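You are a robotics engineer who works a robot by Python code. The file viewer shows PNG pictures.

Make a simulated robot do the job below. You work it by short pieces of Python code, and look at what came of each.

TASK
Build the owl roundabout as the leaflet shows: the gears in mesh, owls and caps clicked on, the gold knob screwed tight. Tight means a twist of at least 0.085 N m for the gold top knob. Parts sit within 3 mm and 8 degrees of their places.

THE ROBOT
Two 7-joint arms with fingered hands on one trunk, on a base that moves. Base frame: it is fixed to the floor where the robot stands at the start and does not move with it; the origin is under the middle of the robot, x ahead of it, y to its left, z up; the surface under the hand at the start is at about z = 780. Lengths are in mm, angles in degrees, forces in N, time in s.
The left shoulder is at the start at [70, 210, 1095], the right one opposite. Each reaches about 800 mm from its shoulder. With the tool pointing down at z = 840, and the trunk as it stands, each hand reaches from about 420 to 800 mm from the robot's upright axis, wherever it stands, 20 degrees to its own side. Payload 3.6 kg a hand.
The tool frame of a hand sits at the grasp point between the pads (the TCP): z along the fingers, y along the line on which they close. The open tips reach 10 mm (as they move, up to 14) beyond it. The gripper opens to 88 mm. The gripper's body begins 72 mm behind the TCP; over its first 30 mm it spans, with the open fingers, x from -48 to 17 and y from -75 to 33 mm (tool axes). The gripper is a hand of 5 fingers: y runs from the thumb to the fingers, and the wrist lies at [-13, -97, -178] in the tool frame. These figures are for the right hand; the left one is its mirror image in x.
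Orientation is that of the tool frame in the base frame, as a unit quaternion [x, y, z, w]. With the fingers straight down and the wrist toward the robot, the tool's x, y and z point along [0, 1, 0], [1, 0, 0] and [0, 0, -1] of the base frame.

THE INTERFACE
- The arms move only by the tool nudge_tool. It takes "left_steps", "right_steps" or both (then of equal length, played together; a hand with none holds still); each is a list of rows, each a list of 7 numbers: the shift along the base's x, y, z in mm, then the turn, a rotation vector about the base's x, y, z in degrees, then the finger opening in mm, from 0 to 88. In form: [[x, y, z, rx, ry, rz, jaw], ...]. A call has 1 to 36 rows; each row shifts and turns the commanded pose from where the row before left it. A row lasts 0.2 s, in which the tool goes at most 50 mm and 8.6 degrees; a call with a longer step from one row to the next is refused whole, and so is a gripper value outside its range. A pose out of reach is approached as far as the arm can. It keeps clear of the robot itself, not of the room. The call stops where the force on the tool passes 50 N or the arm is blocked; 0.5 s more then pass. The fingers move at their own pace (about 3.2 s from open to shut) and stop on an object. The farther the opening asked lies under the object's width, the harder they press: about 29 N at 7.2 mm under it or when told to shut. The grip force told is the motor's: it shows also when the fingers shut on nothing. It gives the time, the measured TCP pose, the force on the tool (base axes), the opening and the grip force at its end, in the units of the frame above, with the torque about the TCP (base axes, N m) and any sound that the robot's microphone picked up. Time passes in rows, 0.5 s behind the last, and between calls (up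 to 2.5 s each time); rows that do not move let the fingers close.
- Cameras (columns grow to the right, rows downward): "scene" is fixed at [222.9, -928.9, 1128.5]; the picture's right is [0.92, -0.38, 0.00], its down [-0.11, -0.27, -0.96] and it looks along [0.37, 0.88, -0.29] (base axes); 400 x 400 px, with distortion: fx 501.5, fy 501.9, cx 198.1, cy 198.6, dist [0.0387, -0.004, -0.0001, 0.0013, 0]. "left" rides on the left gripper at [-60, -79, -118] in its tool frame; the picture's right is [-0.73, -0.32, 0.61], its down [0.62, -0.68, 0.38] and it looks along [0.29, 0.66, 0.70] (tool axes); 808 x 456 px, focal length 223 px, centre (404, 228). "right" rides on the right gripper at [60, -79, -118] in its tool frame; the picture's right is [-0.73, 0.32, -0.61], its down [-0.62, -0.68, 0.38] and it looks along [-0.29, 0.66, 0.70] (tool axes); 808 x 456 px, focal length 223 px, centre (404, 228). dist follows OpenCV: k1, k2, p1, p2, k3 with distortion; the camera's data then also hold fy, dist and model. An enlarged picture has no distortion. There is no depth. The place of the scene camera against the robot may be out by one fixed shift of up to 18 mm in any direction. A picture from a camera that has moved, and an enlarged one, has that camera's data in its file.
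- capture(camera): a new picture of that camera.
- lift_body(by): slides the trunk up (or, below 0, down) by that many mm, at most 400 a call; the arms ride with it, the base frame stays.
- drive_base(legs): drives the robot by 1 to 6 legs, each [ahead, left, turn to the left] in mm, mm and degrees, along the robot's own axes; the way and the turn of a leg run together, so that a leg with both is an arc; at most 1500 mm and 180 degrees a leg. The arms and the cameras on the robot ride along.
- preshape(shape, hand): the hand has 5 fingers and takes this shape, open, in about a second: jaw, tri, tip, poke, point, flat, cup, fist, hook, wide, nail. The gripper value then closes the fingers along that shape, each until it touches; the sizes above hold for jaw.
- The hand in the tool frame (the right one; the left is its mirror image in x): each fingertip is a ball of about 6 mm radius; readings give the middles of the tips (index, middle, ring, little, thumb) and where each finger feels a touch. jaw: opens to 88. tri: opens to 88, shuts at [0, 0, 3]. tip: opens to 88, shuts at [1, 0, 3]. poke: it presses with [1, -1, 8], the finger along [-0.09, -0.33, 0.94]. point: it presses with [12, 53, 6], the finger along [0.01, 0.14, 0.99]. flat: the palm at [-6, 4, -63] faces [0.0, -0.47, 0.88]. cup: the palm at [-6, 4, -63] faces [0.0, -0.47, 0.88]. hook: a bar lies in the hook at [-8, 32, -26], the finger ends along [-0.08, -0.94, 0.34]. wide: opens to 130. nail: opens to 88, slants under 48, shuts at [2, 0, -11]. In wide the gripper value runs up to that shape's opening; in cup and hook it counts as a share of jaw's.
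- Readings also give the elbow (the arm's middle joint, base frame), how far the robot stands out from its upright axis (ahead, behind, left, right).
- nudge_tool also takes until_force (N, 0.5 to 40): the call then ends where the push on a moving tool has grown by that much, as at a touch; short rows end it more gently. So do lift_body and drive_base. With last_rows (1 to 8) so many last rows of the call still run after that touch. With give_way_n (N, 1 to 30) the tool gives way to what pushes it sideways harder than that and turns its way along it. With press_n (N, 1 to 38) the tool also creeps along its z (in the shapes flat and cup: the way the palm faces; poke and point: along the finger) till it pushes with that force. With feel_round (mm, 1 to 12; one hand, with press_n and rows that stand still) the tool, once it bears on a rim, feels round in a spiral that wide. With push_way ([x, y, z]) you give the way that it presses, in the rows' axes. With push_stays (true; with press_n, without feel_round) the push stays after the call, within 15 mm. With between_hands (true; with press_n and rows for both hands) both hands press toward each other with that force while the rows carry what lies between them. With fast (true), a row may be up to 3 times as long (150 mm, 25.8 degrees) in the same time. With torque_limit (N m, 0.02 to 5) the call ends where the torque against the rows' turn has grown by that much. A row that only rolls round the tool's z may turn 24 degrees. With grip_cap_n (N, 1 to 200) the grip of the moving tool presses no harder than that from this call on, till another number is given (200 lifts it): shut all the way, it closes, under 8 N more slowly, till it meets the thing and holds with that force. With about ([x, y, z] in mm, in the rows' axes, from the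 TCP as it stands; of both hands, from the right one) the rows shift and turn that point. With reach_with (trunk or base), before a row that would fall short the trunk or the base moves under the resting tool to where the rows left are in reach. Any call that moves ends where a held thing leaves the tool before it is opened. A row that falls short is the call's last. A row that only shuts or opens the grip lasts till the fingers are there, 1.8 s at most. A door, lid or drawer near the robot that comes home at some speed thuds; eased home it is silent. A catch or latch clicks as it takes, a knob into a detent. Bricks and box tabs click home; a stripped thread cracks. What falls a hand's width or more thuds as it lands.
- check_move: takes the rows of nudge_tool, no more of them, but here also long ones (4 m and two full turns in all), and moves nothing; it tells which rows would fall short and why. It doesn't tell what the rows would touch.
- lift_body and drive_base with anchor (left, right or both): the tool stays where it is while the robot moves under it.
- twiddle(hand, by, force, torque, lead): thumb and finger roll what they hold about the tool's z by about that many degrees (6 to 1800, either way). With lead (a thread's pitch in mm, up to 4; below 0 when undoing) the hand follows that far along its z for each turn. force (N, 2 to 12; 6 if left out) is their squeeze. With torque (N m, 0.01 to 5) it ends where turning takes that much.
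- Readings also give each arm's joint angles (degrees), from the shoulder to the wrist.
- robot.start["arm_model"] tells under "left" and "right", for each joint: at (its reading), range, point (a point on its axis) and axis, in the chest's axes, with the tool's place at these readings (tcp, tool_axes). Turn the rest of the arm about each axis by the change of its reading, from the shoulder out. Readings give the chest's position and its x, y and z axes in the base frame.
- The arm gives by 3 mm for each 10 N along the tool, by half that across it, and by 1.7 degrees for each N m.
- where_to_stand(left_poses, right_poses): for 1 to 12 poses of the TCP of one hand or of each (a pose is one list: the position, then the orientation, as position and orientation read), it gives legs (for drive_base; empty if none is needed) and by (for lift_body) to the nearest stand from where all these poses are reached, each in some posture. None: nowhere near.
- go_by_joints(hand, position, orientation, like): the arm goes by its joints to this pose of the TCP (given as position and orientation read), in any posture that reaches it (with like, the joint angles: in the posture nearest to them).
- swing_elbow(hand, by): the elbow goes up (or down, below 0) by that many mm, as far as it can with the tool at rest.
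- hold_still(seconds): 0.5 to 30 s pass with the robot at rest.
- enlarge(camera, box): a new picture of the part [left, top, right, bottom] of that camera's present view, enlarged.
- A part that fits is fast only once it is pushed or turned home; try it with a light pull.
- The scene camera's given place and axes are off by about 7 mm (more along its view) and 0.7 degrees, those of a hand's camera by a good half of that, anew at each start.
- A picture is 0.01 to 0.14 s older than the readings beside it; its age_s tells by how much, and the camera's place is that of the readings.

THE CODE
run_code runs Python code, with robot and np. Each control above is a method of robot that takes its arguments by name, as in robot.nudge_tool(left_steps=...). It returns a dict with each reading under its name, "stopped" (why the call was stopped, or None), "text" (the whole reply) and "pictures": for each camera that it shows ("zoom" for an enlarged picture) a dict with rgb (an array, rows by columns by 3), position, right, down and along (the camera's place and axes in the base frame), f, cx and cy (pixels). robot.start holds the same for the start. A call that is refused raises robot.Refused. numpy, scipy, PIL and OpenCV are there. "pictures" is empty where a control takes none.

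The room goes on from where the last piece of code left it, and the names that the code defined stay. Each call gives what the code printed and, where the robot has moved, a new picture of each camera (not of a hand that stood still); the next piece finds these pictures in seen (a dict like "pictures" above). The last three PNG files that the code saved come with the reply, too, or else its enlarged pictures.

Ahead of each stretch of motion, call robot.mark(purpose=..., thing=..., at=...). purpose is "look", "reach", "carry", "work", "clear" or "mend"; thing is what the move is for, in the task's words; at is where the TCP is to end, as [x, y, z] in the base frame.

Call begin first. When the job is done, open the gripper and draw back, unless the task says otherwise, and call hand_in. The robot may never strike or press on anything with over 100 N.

Request:
begin()

```text
The code runs in /workdir/runs/start0.
clock: 0.0
left_position: [506.9, 254.3, 1084.2]
left_orientation: [0.707, 0.707, -0.001, -0.001]
left_force: [0.7, -0.6, 0.3]
left_wrist_torque: [0.02, -0.02, 0.0]
left_finger_gap: 87.6
left_grip_force: 0.0
left_shape: jaw
left_fingertips: [[-4.6, 49.1, 1.9], [9.4, 50.7, 3.2], [23.1, 49.9, 0.6], [36.3, 48.4, -16.4], [0.4, -49.9, 0.4]]
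left_joint angles: [-20.8, 130.6, 34.1, 112.1, 100.0, -55.3, 49.4]
left_elbow: [165.9, 433.8, 1287.0]
right_position: [512.1, -225.4, 1056.2]
right_orientation: [0.707, 0.707, 0.0, 0.0]
right_force: [-0.2, 0.7, 0.6]
right_wrist_torque: [0.01, -0.01, 0.01]
right_finger_gap: 87.8
right_grip_force: 0.2
right_shape: jaw
right_fingertips: [[5.5, 48.6, 2.2], [-9.0, 49.7, 3.4], [-22.9, 50.2, -0.2], [-35.8, 48.4, -15.7], [-0.4, -49.8, 0.5]]
right_joint angles: [113.9, 59.7, -91.8, 115.0, -101.7, 80.9, -123.7]
right_elbow: [235.4, -460.8, 1168.7]
trunk travel left (down, up): [-631.0, 309.0]
robot x, y, heading: [-1.0, 0.8, -0.2]
stands out: [575.0, 267.0, 511.0, 526.0]
chest position: [3.1, -0.0, 1095.5]
chest axes: [[1.0, 0.0, -0.0024], [0.0, 1.0, 0.0], [0.0024, 0.0, 1.0]]
at 0 s; pictures: scene, right, left
```

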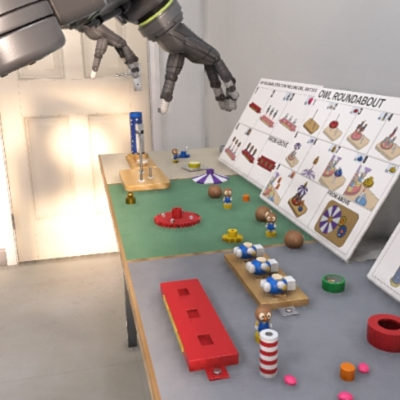

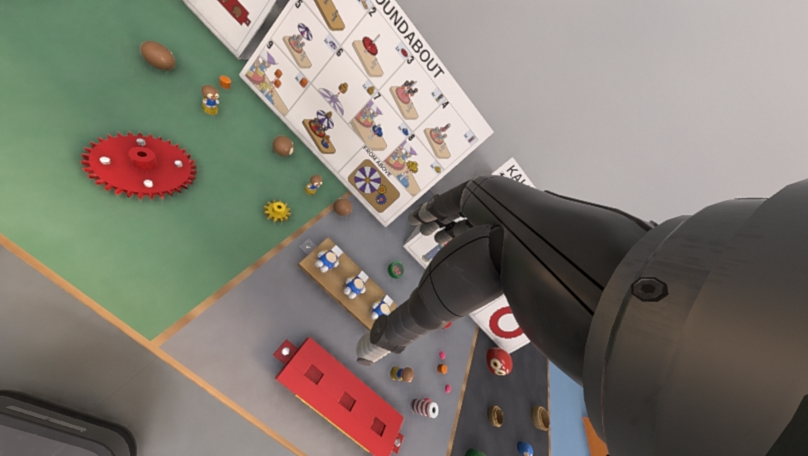

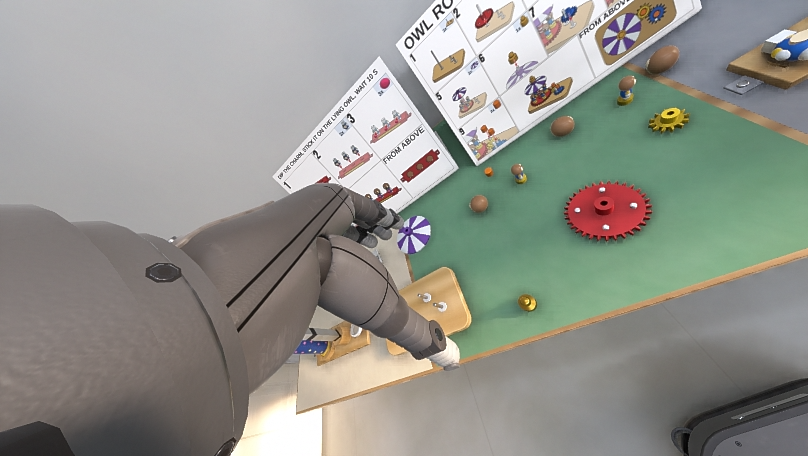

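```python
from PIL import Image
import os
print(robot.start.keys())
print({k:(v.keys()) for k,v in robot.start['pictures'].items()})
def zoom(cam,box,name=None):
    r=robot.enlarge(camera=cam,box=box)
    p=r['pictures']['zoom']
    if name: Image.fromarray(p['rgb']).save(name)
    return p
z1=zoom('right',[235,0,495,230],'a.png')
z2=zoom('scene',[255,85,400,265],'b.png')
z3=zoom('left',[395,0,705,170],'c.png')
print(z1['rgb'].shape, {k:v for k,v in z1.items() if k!='rgb'})
print(robot.start['arm_model'])
```

```text
dict_keys(['stopped', 'text', 'clock', 'left_position', 'left_orientation', 'left_force', 'left_wrist_torque', 'left_finger_gap', 'left_grip_force', 'left_shape', 'left_fingertips', 'left_joint angles', 'left_elbow', 'right_position', 'right_orientation', 'right_force', 'right_wrist_torque', 'right_finger_gap', 'right_grip_force', 'right_shape', 'right_fingertips', 'right_joint angles', 'right_elbow', 'trunk travel left (down, up)', 'robot x, y, heading', 'stands out', 'chest position', 'chest axes', 'pictures', 'arm_model'])
{'scene': dict_keys(['position', 'right', 'down', 'along', 'f', 'cx', 'cy', 'fy', 'dist', 'model', 'age_s', 'rgb']), 'right': dict_keys(['position', 'right', 'down', 'along', 'f', 'cx', 'cy', 'age_s', 'rgb']), 'left': dict_keys(['position', 'right', 'down', 'along', 'f', 'cx', 'cy', 'age_s', 'rgb'])}
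(456, 808, 3) {'position': array([ 433. , -165.8, 1174.5]), 'right': array([ 0.3226, -0.7261,  0.6072]), 'down': array([-0.6828, -0.6228, -0.382 ]), 'along': array([ 0.6556, -0.2913, -0.6967]), 'f': 443.0, 'cx': 481.3, 'cy': 452.0, 'age_s': 0.018}
{'left': {'at': [-20.75, 130.63, 34.12, 112.06, 100.02, -55.29, 49.37], 'range': [[-66.0, 170.0], [-23.0, 147.0], [-147.0, 147.0], [2.0, 144.0], [-164.0, 164.0], [-81.0, 81.0], [-172.0, 172.0]], 'point': [[67.4, 142.4, 0.3], [67.4, 210.3, 0.3], [88.5, 280.2, 56.4], [164.6, 432.5, 190.4], [252.8, 390.9, 195.9], [405.4, 267.4, 170.2], [438.7, 267.4, 126.4]], 'axis': [[0.0, -1.0, 0.0], [0.936, 0.0, -0.3521], [-0.2293, -0.7589, -0.6095], [0.3038, 0.5391, -0.7856], [-0.7709, 0.6236, 0.1297], [-0.6041, -0.6514, -0.459], [-0.6048, -0.0003, 0.7964]], 'slides': [False, False, False, False, False, False, False], 'tcp': [503.0, 254.8, -7.2], 'tool_axes': [[-0.0004, 1.0, 0.0], [1.0, 0.0004, 0.0038], [0.0038, 0.0, -1.0]]}, 'right': {'at': [113.88, 59.71, -91.8, 114.97, -101.71, 80.9, -123.72], 'range': [[-66.0, 170.0], [-23.0, 147.0], [-147.0, 147.0], [2.0, 144.0], [-164.0, 164.0], [-81.0, 81.0], [-172.0, 172.0]], 'point': [[67.4, -142.3, 0.3], [67.4, -210.3, 0.3], [109.8, -289.7, 19.2], [232.0, -460.5, 72.7], [303.6, -400.5, 101.2], [408.9, -237.8, 142.0], [442.1, -237.8, 98.2]], 'axis': [[0.0, -1.0, 0.0], [0.4069, 0.0, -0.9135], [0.4608, -0.8635, 0.2053], [-0.382, 0.0159, 0.924], [0.5317, 0.8216, 0.2057], [-0.6627, 0.5548, -0.5031], [0.6048, 0.0004, -0.7964]], 'slides': [False, False, False, False, False, False, False], 'tcp': [506.4, -225.1, -35.5], 'tool_axes': [[-0.0006, 1.0, 0.0], [1.0, 0.0006, 0.0038], [0.0038, 0.0, -1.0]]}}
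at 0 s; pictures: a.png, b.png, c.png
```

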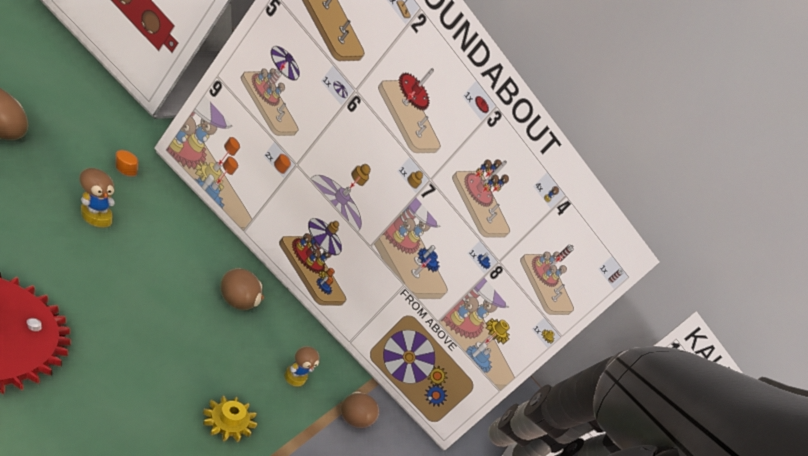

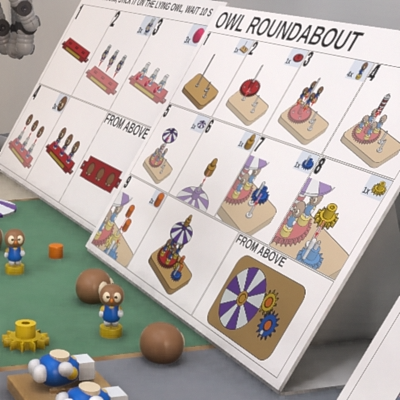

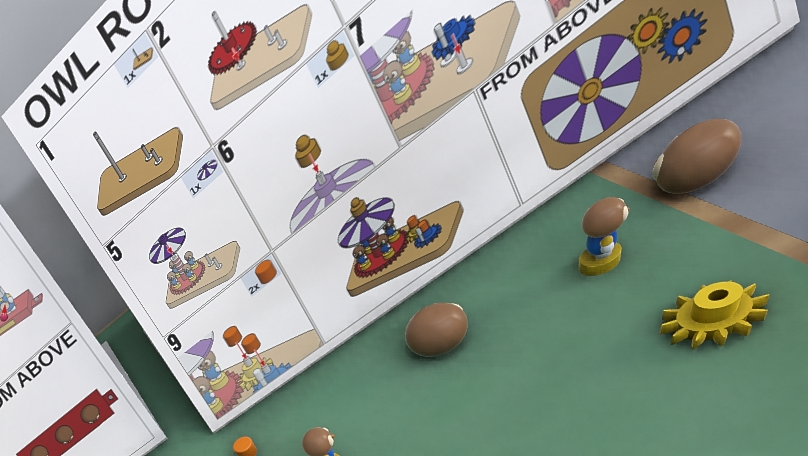

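```python
import cv2
def mosaic(cam,box,n,m,name):
    l,t,r,b=box
    rows=[]
    for j in range(m):
        row=[]
        for i in range(n):
            p=zoom(cam,[l+(r-l)*i/n,t+(b-t)*j/m,l+(r-l)*(i+1)/n,t+(b-t)*(j+1)/m])
            row.append(p['rgb'])
        rows.append(np.hstack(row))
    im=np.vstack(rows); Image.fromarray(im).save(name); return im
mosaic('scene',[250,85,400,235],3,3,'a.png')
mosaic('right',[250,0,506,144],2,2,'b.png')
mosaic('right',[230,80,486,224],2,2,'c.png')
```

```text
at 0 s; pictures: a.png, b.png, c.png
```

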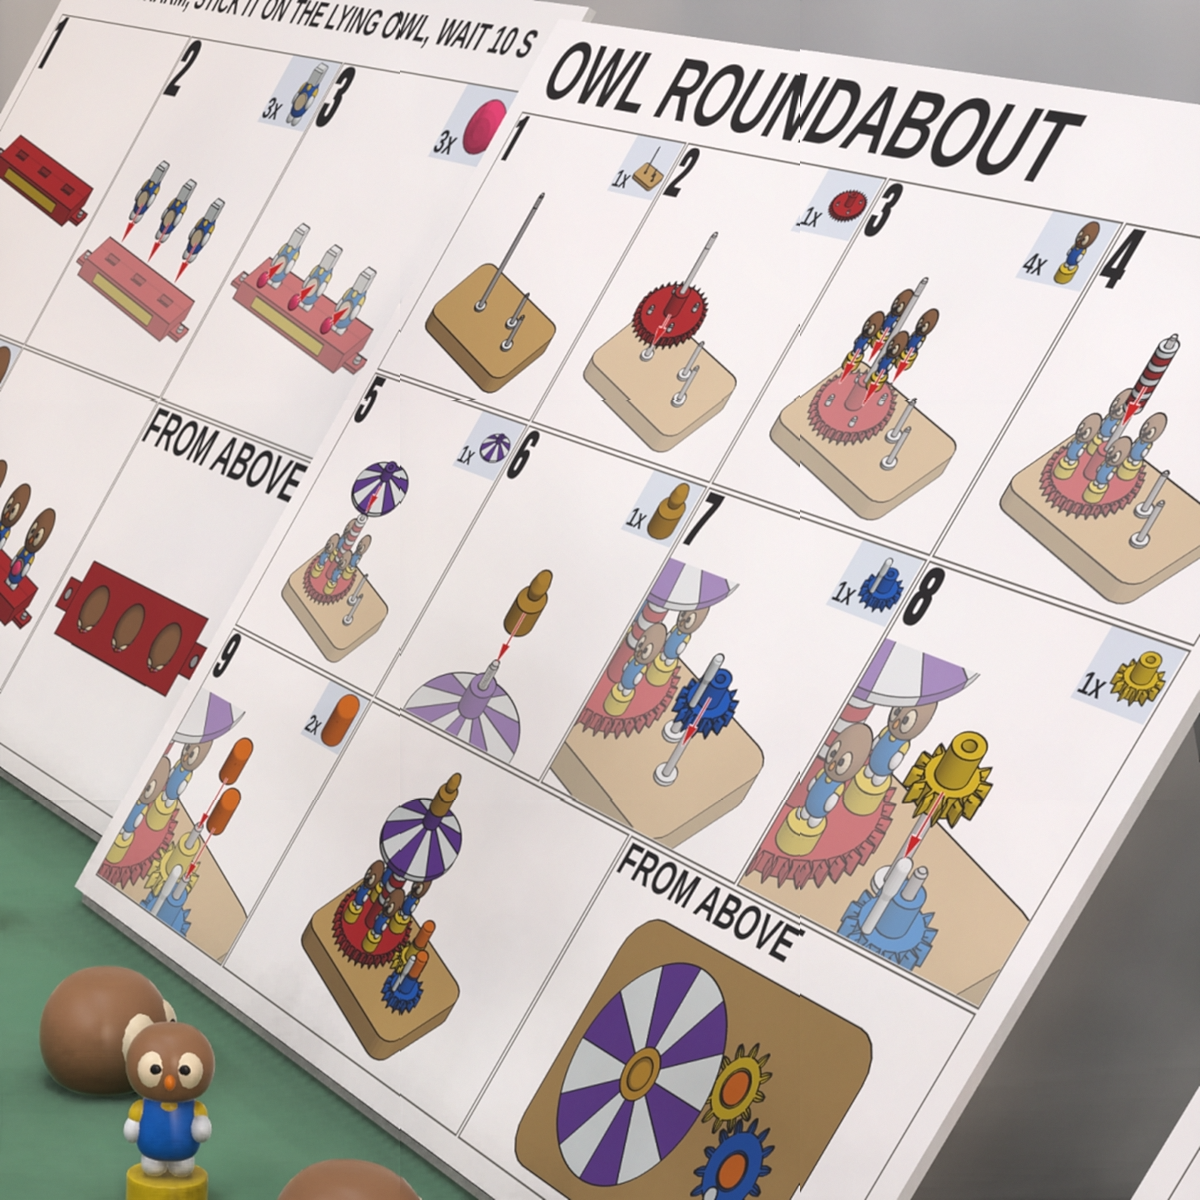

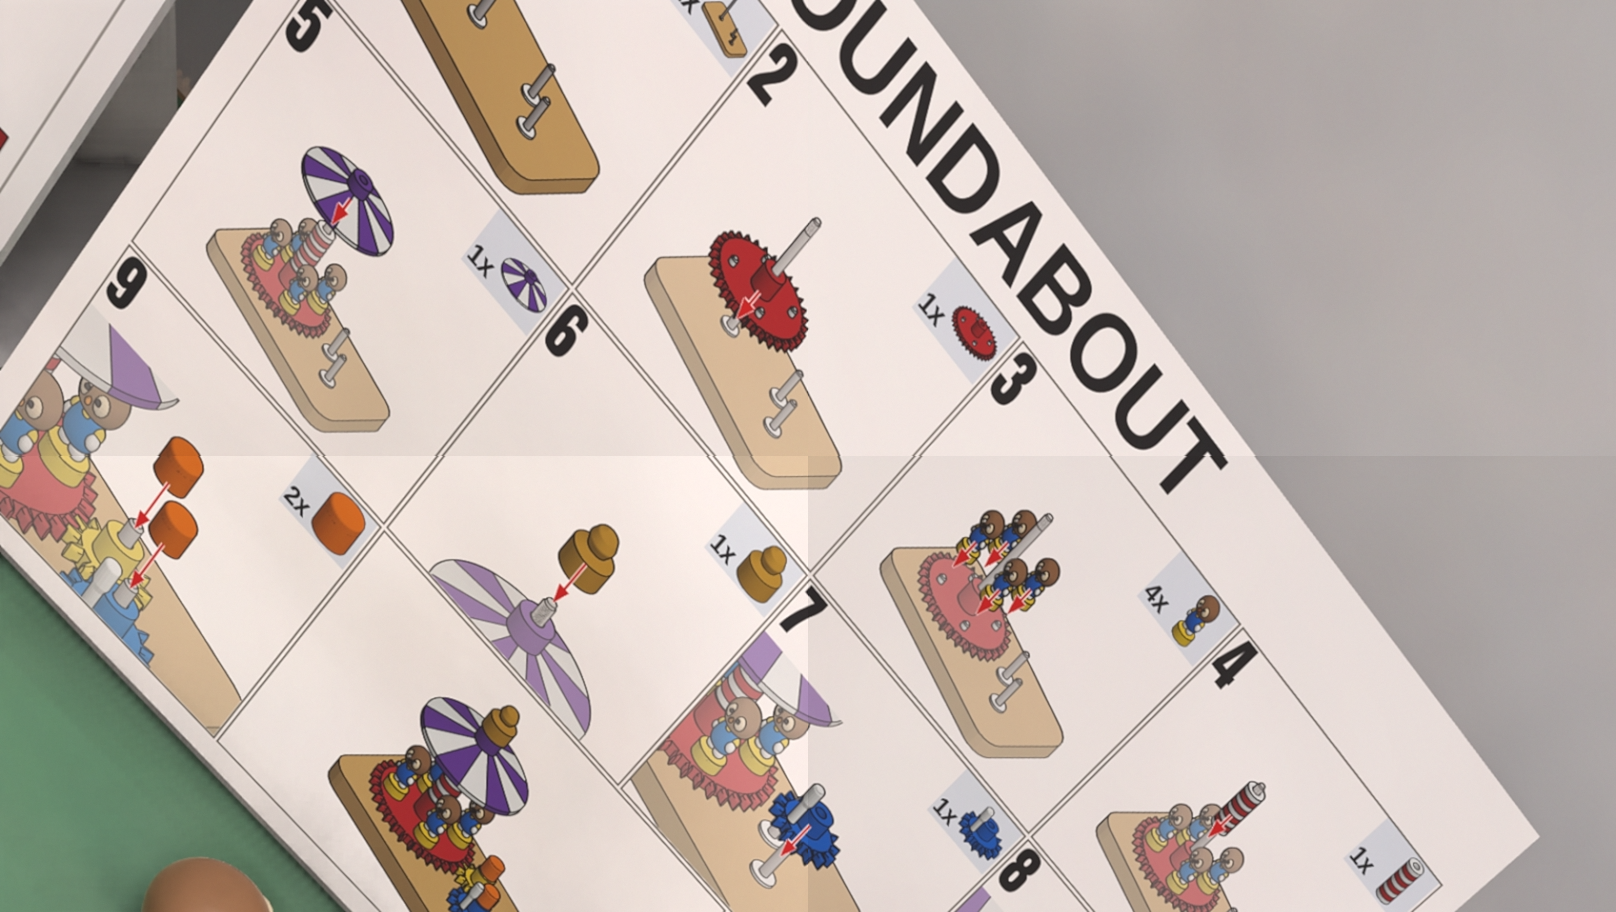

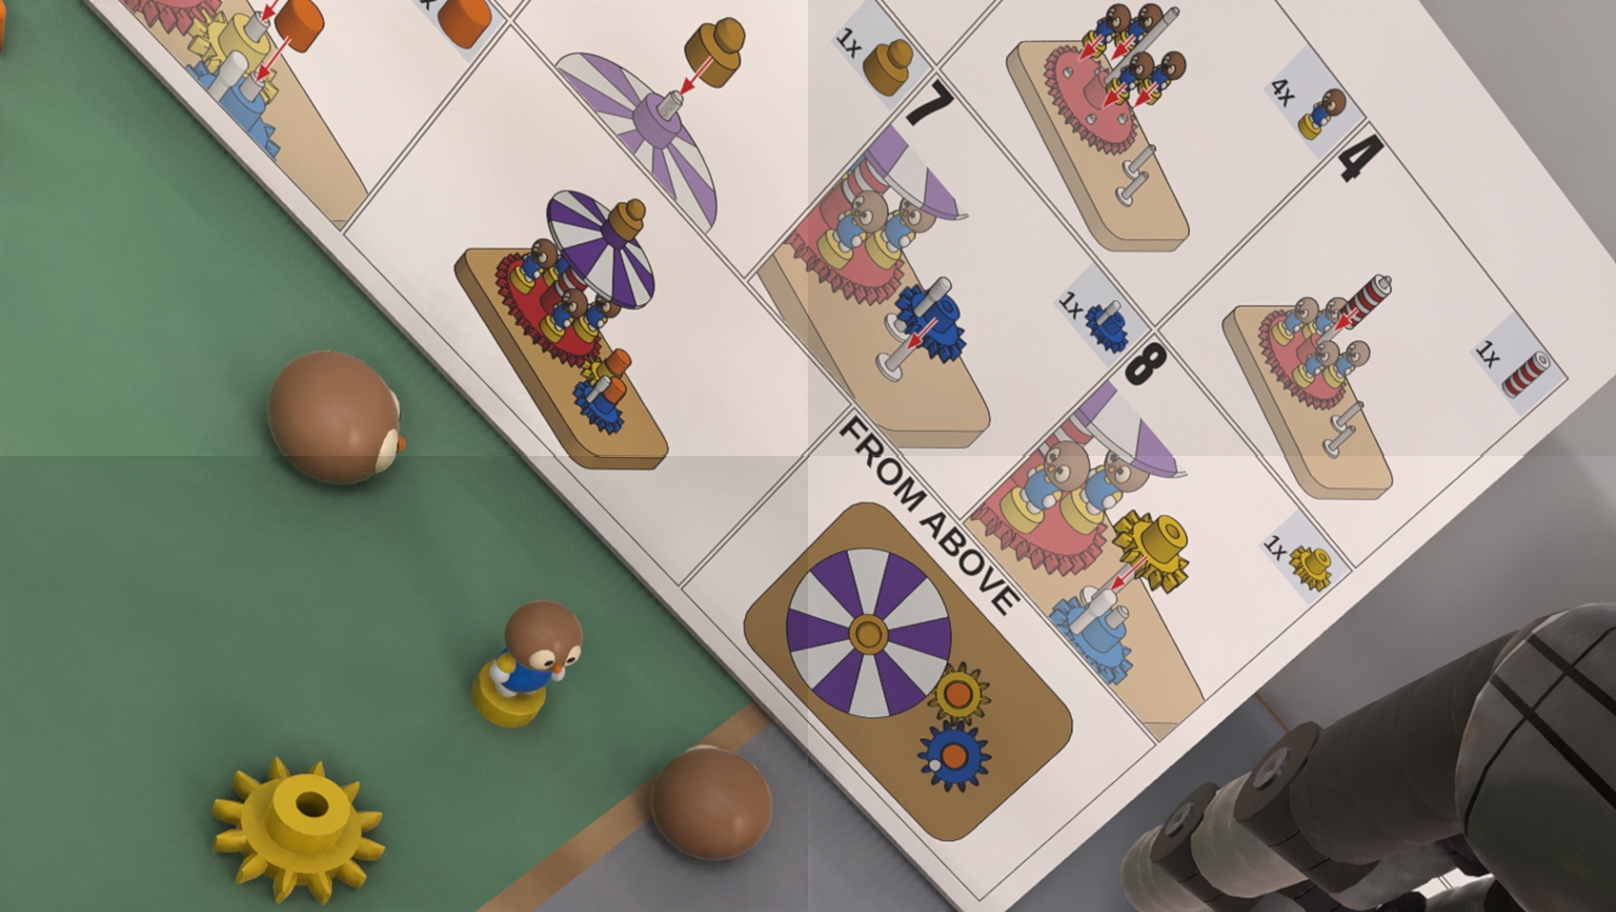

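```python
mosaic('scene',[95,100,245,250],3,3,'a.png')
mosaic('scene',[200,200,400,400],3,3,'b.png')
mosaic('left',[290,200,574,400],2,2,'c.png')
```

```text
at 0 s; pictures: a.png, b.png, c.png
```

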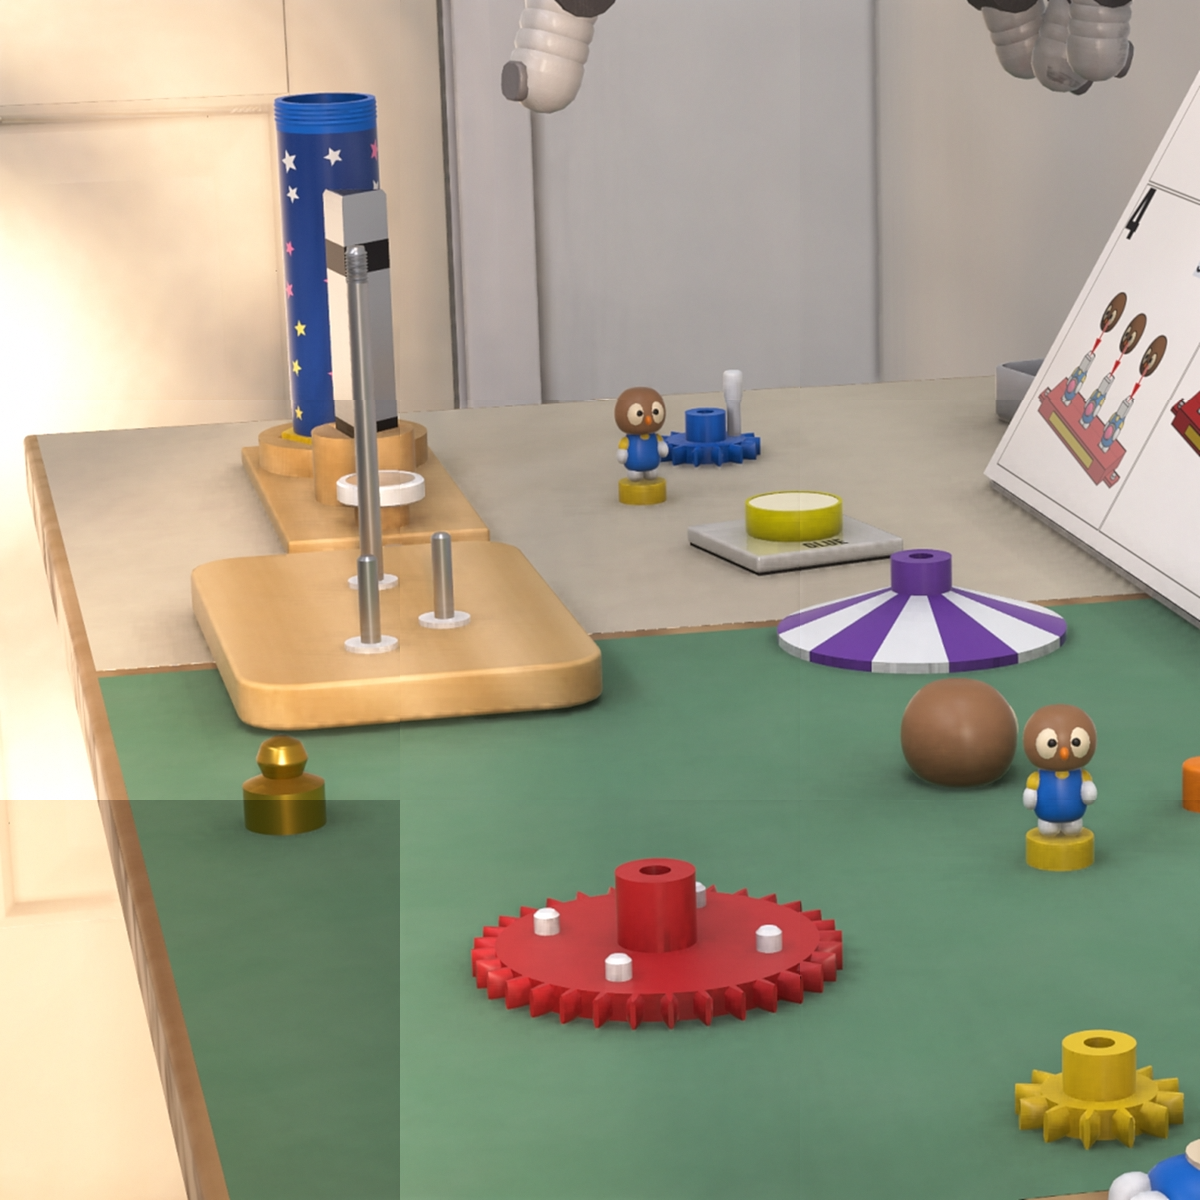

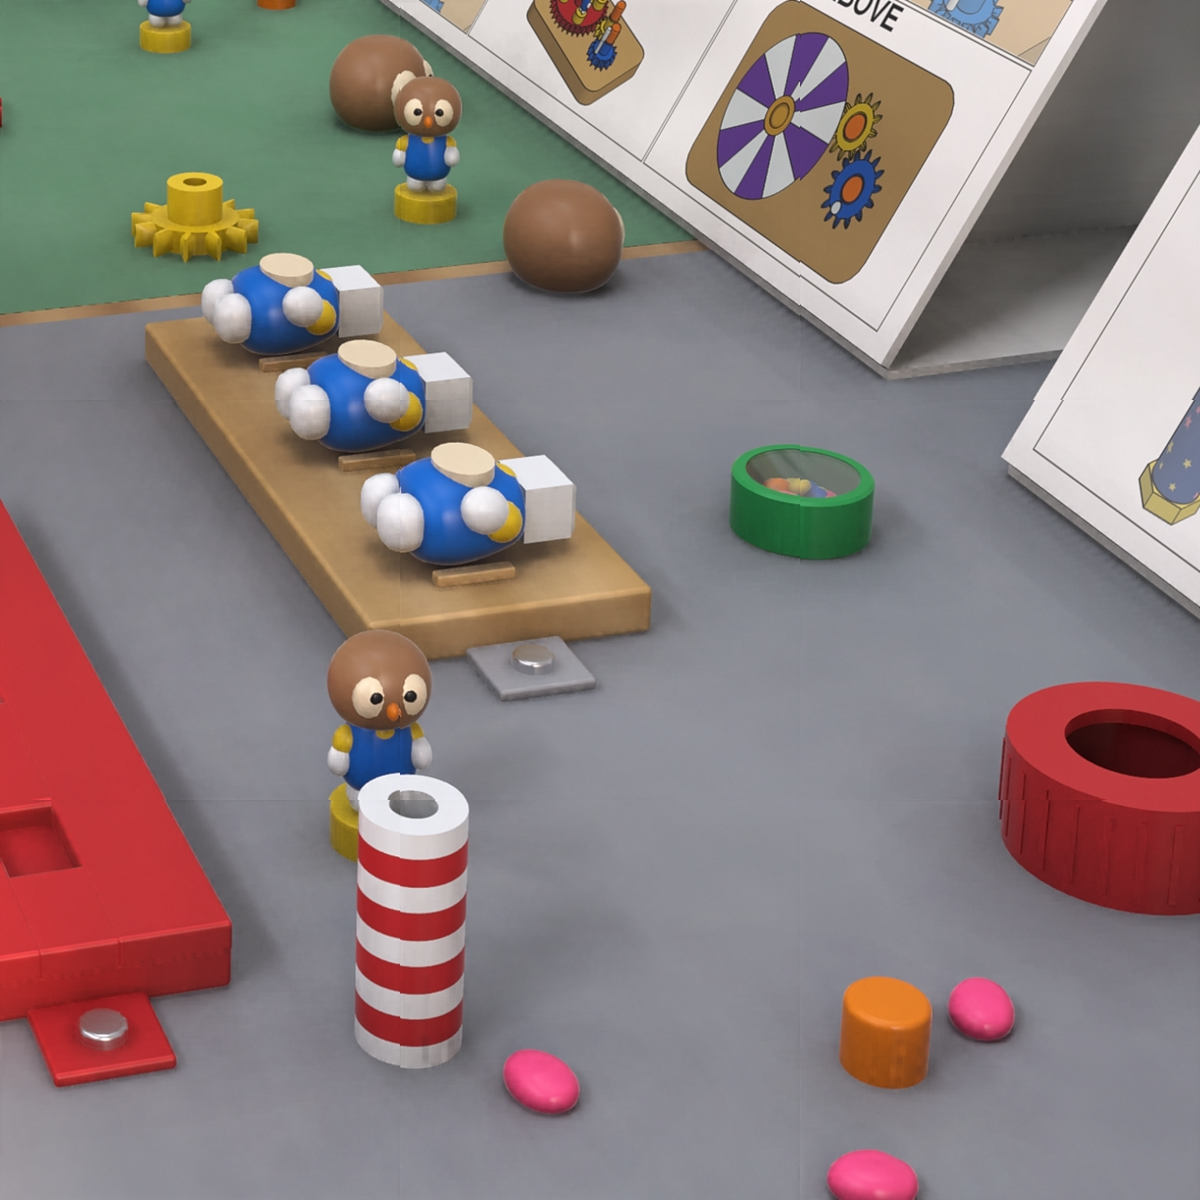

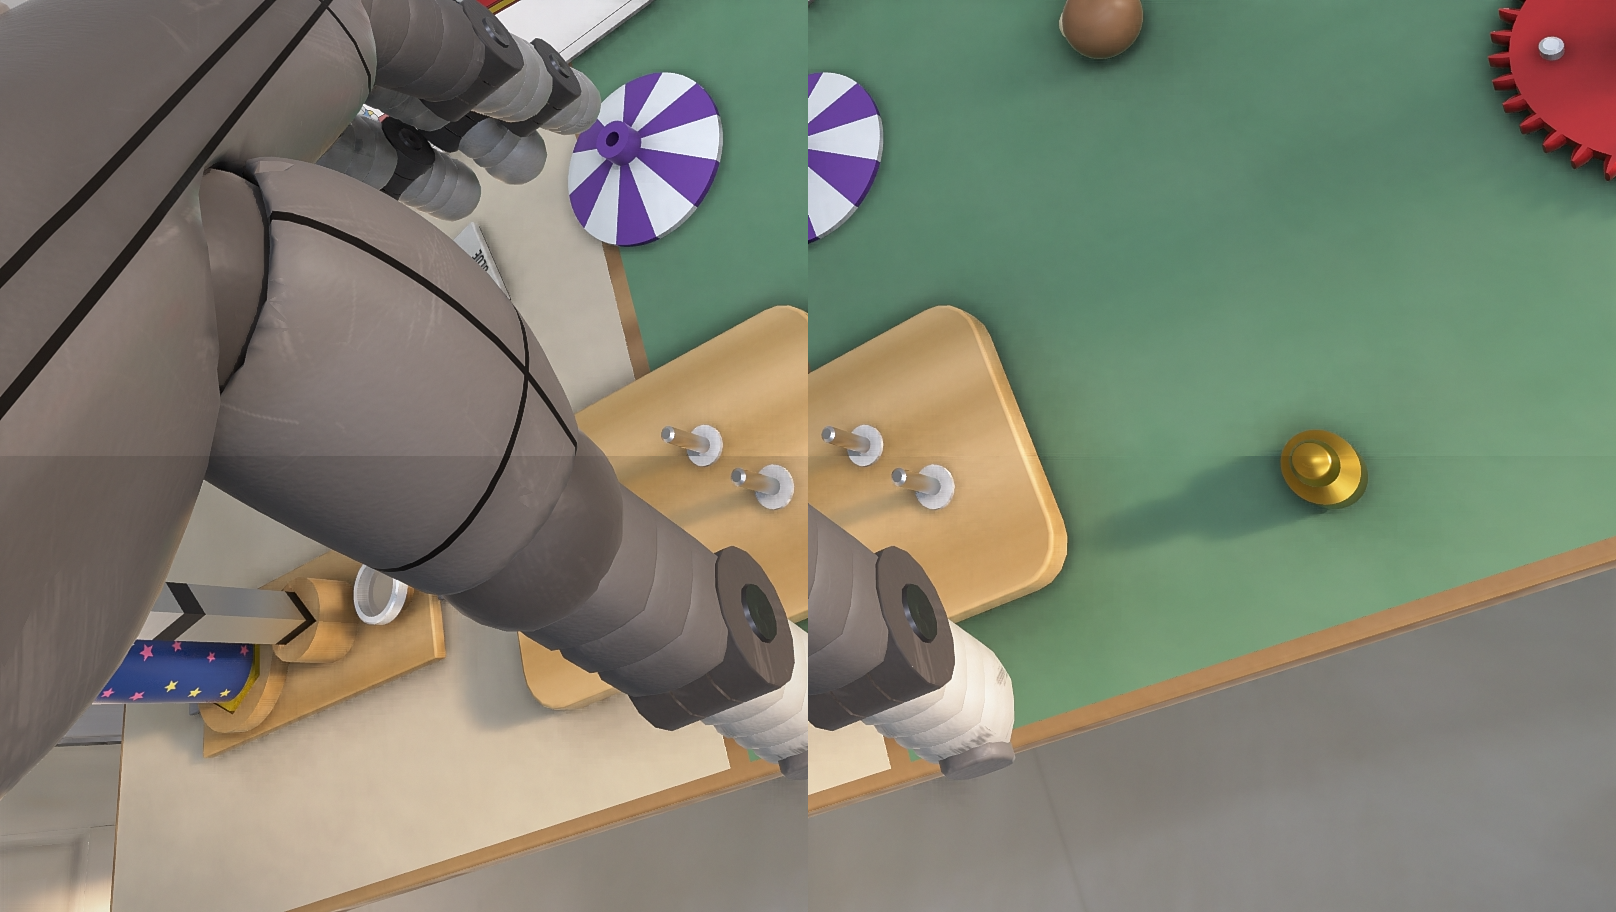

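```python
from scipy.spatial.transform import Rotation as Rot
from PIL import ImageDraw
A=np.array
np.set_printoptions(precision=2,suppress=True,linewidth=160)
def ray(p,u,v):
    if 'dist' in p and p.get('dist') is not None:
        K=A([[p['f'],0,p['cx']],[0,p.get('fy',p['f']),p['cy']],[0,0,1.]])
        x,y=cv2.undistortPoints(A([[[u,v]]],float),K,A(p['dist'],float))[0,0]
    else:
        x=(u-p['cx'])/p['f']; y=(v-p['cy'])/p.get('fy',p['f'])
    d=A(p['right'])*x+A(p['down'])*y+A(p['along'])
    return A(p['position'],float),d/np.linalg.norm(d)
def onz(p,u,v,z):
    o,d=ray(p,u,v); return o+d*(z-o[2])/d[2]
def proj(p,X):
    X=A(X,float); d=X-A(p['position'])
    M=np.linalg.inv(np.stack([p['right'],p['down'],p['along']],1))
    c=d@M.T
    x=c[...,0]/c[...,2]; y=c[...,1]/c[...,2]
    if p.get('dist') is not None:
        k1,k2,p1,p2,k3=p['dist']; r2=x*x+y*y; s=1+k1*r2+k2*r2*r2+k3*r2**3
        x,y=x*s+2*p1*x*y+p2*(r2+2*x*x), y*s+p1*(r2+2*y*y)+2*p2*x*y
    return np.stack([p['f']*x+p['cx'],p.get('fy',p['f'])*y+p['cy']],-1)
def tri(rays):
    M=np.zeros((3,3)); b=np.zeros(3)
    for o,d in rays:
        P=np.eye(3)-np.outer(d,d); M+=P; b+=P@o
    X=np.linalg.solve(M,b)
    return X,[round(float(np.linalg.norm(np.cross(X-o,d))),2) for o,d in rays]
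def ortho(p,x0,x1,y0,y1,z,s=1.0,grid=50):
    ys=np.arange(y1,y0,-1/s); xs=np.arange(x1,x0,-1/s)
    Y,X=np.meshgrid(ys,xs)
    P=np.stack([X,Y,np.full_like(X,z)],-1)
    uv=proj(p,P).astype(np.float32)
    uv[((P-A(p['position']))@A(p['along']))<=0]=-10
    im=Image.fromarray(cv2.remap(p['rgb'],uv[...,0],uv[...,1],cv2.INTER_CUBIC))
    if grid:
        d=ImageDraw.Draw(im)
        for x in np.arange(np.ceil(x0/grid)*grid,x1,grid):
            d.line([(0,(x1-x)*s),(8,(x1-x)*s)],fill='white'); d.text((10,(x1-x)*s-5),str(int(x)),fill='white')
            for y in np.arange(np.ceil(y0/grid)*grid,y1,grid):
                d.ellipse([(y1-y)*s-1,(x1-x)*s-1,(y1-y)*s+1,(x1-x)*s+1],fill='cyan')
        for y in np.arange(np.ceil(y0/grid)*grid,y1,grid):
            d.text(((y1-y)*s-8,2),str(int(y)),fill='white')
    return im
S=robot.start['pictures']
for k in S: print(k,{a:b for a,b in S[k].items() if a!='rgb'})
ortho(S['left'],300,850,-300,900,780,1.2).save('a.png')
ortho(S['right'],300,850,-900,300,780,1.2).save('b.png')
ortho(S['scene'],300,850,-600,900,780,1.0).save('c.png')
```

```text
scene {'position': array([ 222.9, -928.9, 1128.5]), 'right': array([ 0.92, -0.38,  0.  ]), 'down': array([-0.11, -0.27, -0.96]), 'along': array([ 0.37,  0.88, -0.29]), 'f': 501.5, 'cx': 198.1, 'cy': 198.6, 'fy': 501.9, 'dist': array([ 0.04, -0.  , -0.  ,  0.  ,  0.  ]), 'model': 'radial', 'age_s': 0.063}
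right {'position': array([ 433. , -165.8, 1174.5]), 'right': array([ 0.32, -0.73,  0.61]), 'down': array([-0.68, -0.62, -0.38]), 'along': array([ 0.66, -0.29, -0.7 ]), 'f': 223.4, 'cx': 404.0, 'cy': 228.0, 'age_s': 0.018}
left {'position': array([ 428.1,  195.4, 1202.6]), 'right': array([-0.32, -0.73, -0.61]), 'down': array([-0.68,  0.62, -0.38]), 'along': array([ 0.66,  0.29, -0.7 ]), 'f': 223.4, 'cx': 404.0, 'cy': 228.0, 'age_s': 0.028}
at 0 s; pictures: a.png, b.png, c.png
```

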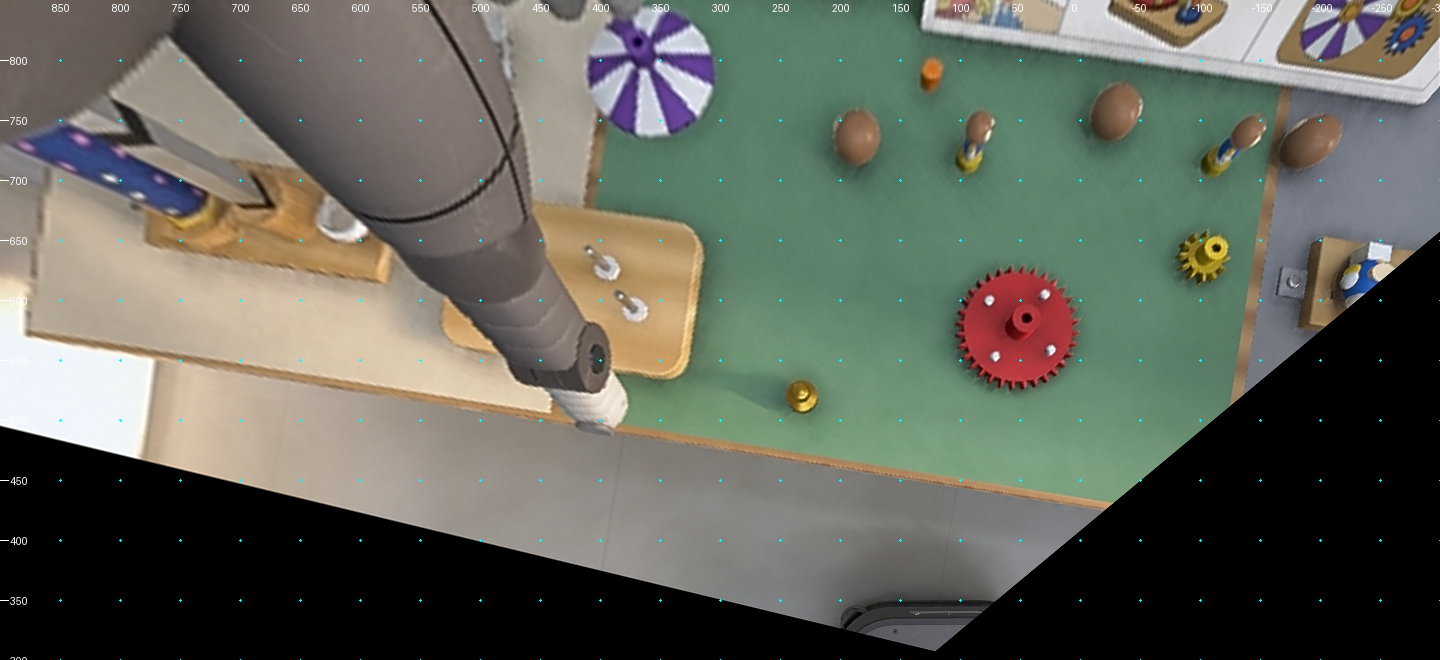

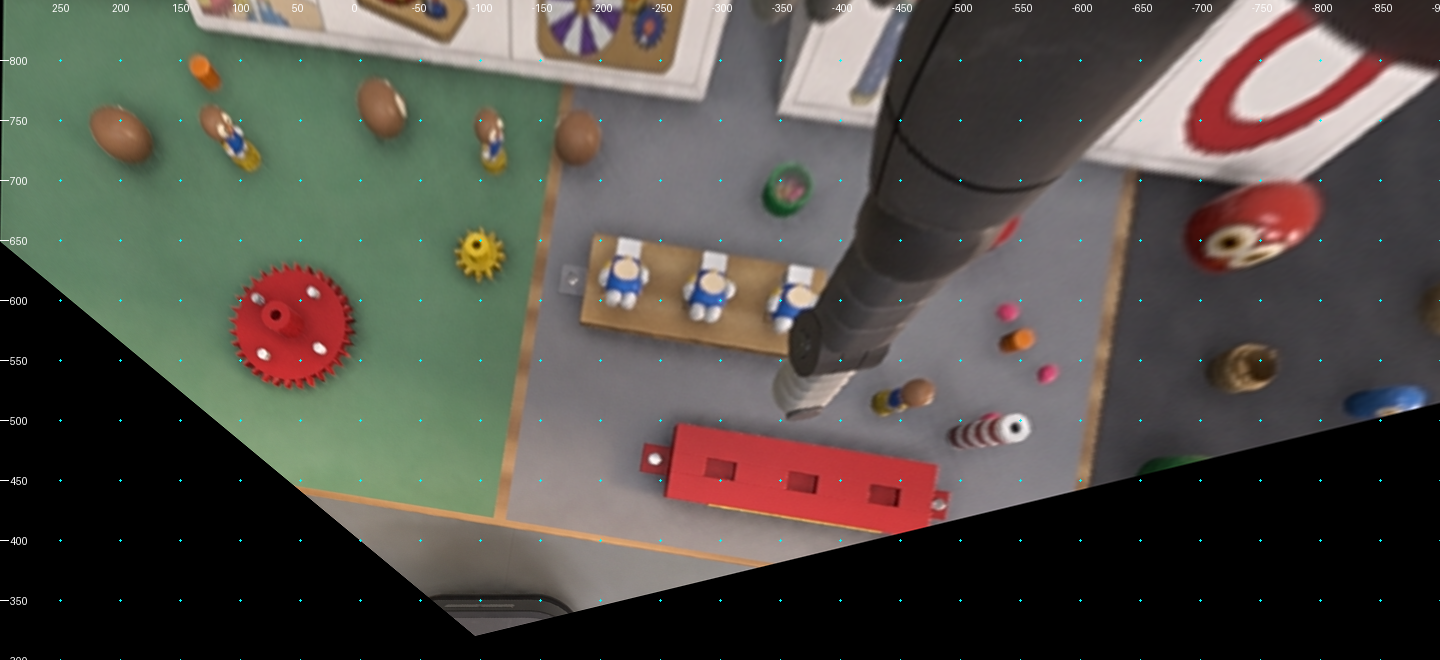

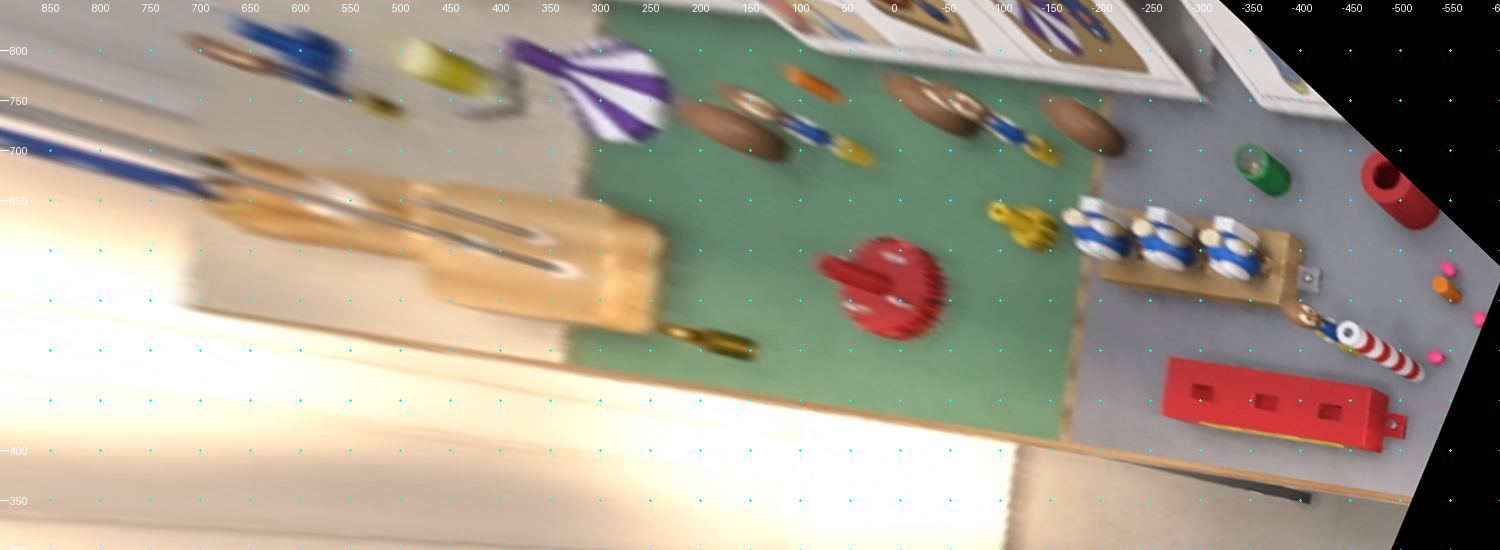

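```python
cur={k:S[k] for k in S}
def cap(cam):
    cur[cam]=robot.capture(camera=cam)['pictures'][cam]; return cur[cam]
def view(cam,X,half=30,N=600,fresh=False):
    """upright virtual view centred on X, spanning +-half mm"""
    p=cap(cam) if fresh else cur[cam]
    X=A(X,float); o=A(p['position'],float); a=X-o; D=np.linalg.norm(a); a/=D
    r=np.cross(a,[0,0,1.]); r/=np.linalg.norm(r); dn=np.cross(a,r)
    uv=proj(p,A([X+r*i*half+dn*j*half for i in(-1,1) for j in(-1,1)]))
    H,W=p['rgb'].shape[:2]
    lo=uv.min(0); hi=uv.max(0); c=(lo+hi)/2
    w=min(W,max(hi[0]-lo[0],(hi[1]-lo[1])*W/H,W/6)); h=w*H/W
    l=float(np.clip(c[0]-w/2,0,W-w)); t=float(np.clip(c[1]-h/2,0,H-h))
    z=zoom(cam,[l,t,l+w,t+h])
    f=N/2*D/half
    v=dict(position=A(z['position'],float),right=r,down=dn,along=a,f=f,cx=(N-1)/2,cy=(N-1)/2,cam=cam,src=z)
    U,V=np.meshgrid(np.arange(N),np.arange(N))
    P=v['position']+(U-v['cx'])[...,None]/f*r+(V-v['cy'])[...,None]/f*dn+a
    m=(proj(z,P)-0.5).astype(np.float32)
    v['rgb']=cv2.remap(z['rgb'],m[...,0],m[...,1],cv2.INTER_CUBIC)
    return v
def ticks(v,step=50):
    im=Image.fromarray(v['rgb']) if isinstance(v,dict) else v
    d=ImageDraw.Draw(im)
    for k in range(0,max(im.size),step):
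        d.line([(k,0),(k,6)],fill='white'); d.line([(0,k),(6,k)],fill='white')
        if k%100==0: d.text((k+2,6),str(k),fill='white'); d.text((8,k-4),str(k),fill='white')
    return im
def sheet(ims,name,n=3):
    ims=[ticks(i) for i in ims]; w=max(i.size[0] for i in ims); h=max(i.size[1] for i in ims)
    m=(len(ims)+n-1)//n
    out=Image.new('RGB',(w*min(n,len(ims)),h*m))
    for k,i in enumerate(ims): out.paste(i,((k%n)*w,(k//n)*h))
    out.save(name)
V0={}
for c in['left','right','scene']:
    V0['red',c]=view(c,[575,52,795],60)
    V0['yel',c]=view(c,[637,-100,790],30)
    V0['o1',c]=view(c,[717,90,805],35)
    V0['o2',c]=view(c,[715,-113,805],35)
sheet([V0[n,c] for n in['red','yel'] for c in['left','right','scene']],'a.png')
sheet([V0[n,c] for n in['o1','o2'] for c in['left','right','scene']],'b.png')
for c in['right','scene']:
    V0['o3',c]=view(c,[515,-435,805],35)
    V0['slv',c]=view(c,[487,-500,810],45)
    V0['c2',c]=view(c,[565,-542,787],25)
sheet([V0[n,c] for c in['right','scene'] for n in['o3','slv','c2'] ],'c.png')
print({k:v for k,v in V0['red','scene']['src'].items() if k!='rgb'}); print(repr(list(S['scene']['right'])))
```

```text
{'position': array([ 222.9, -928.9, 1128.5]), 'right': array([ 0.92, -0.38,  0.  ]), 'down': array([-0.11, -0.27, -0.96]), 'along': array([ 0.37,  0.88, -0.29]), 'f': 3013.6, 'cx': 336.2, 'cy': 161.0, 'age_s': 0.063}
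[np.float64(0.9241), np.float64(-0.3821), np.float64(0.0)]
at 0 s; pictures: a.png, b.png, c.png
```

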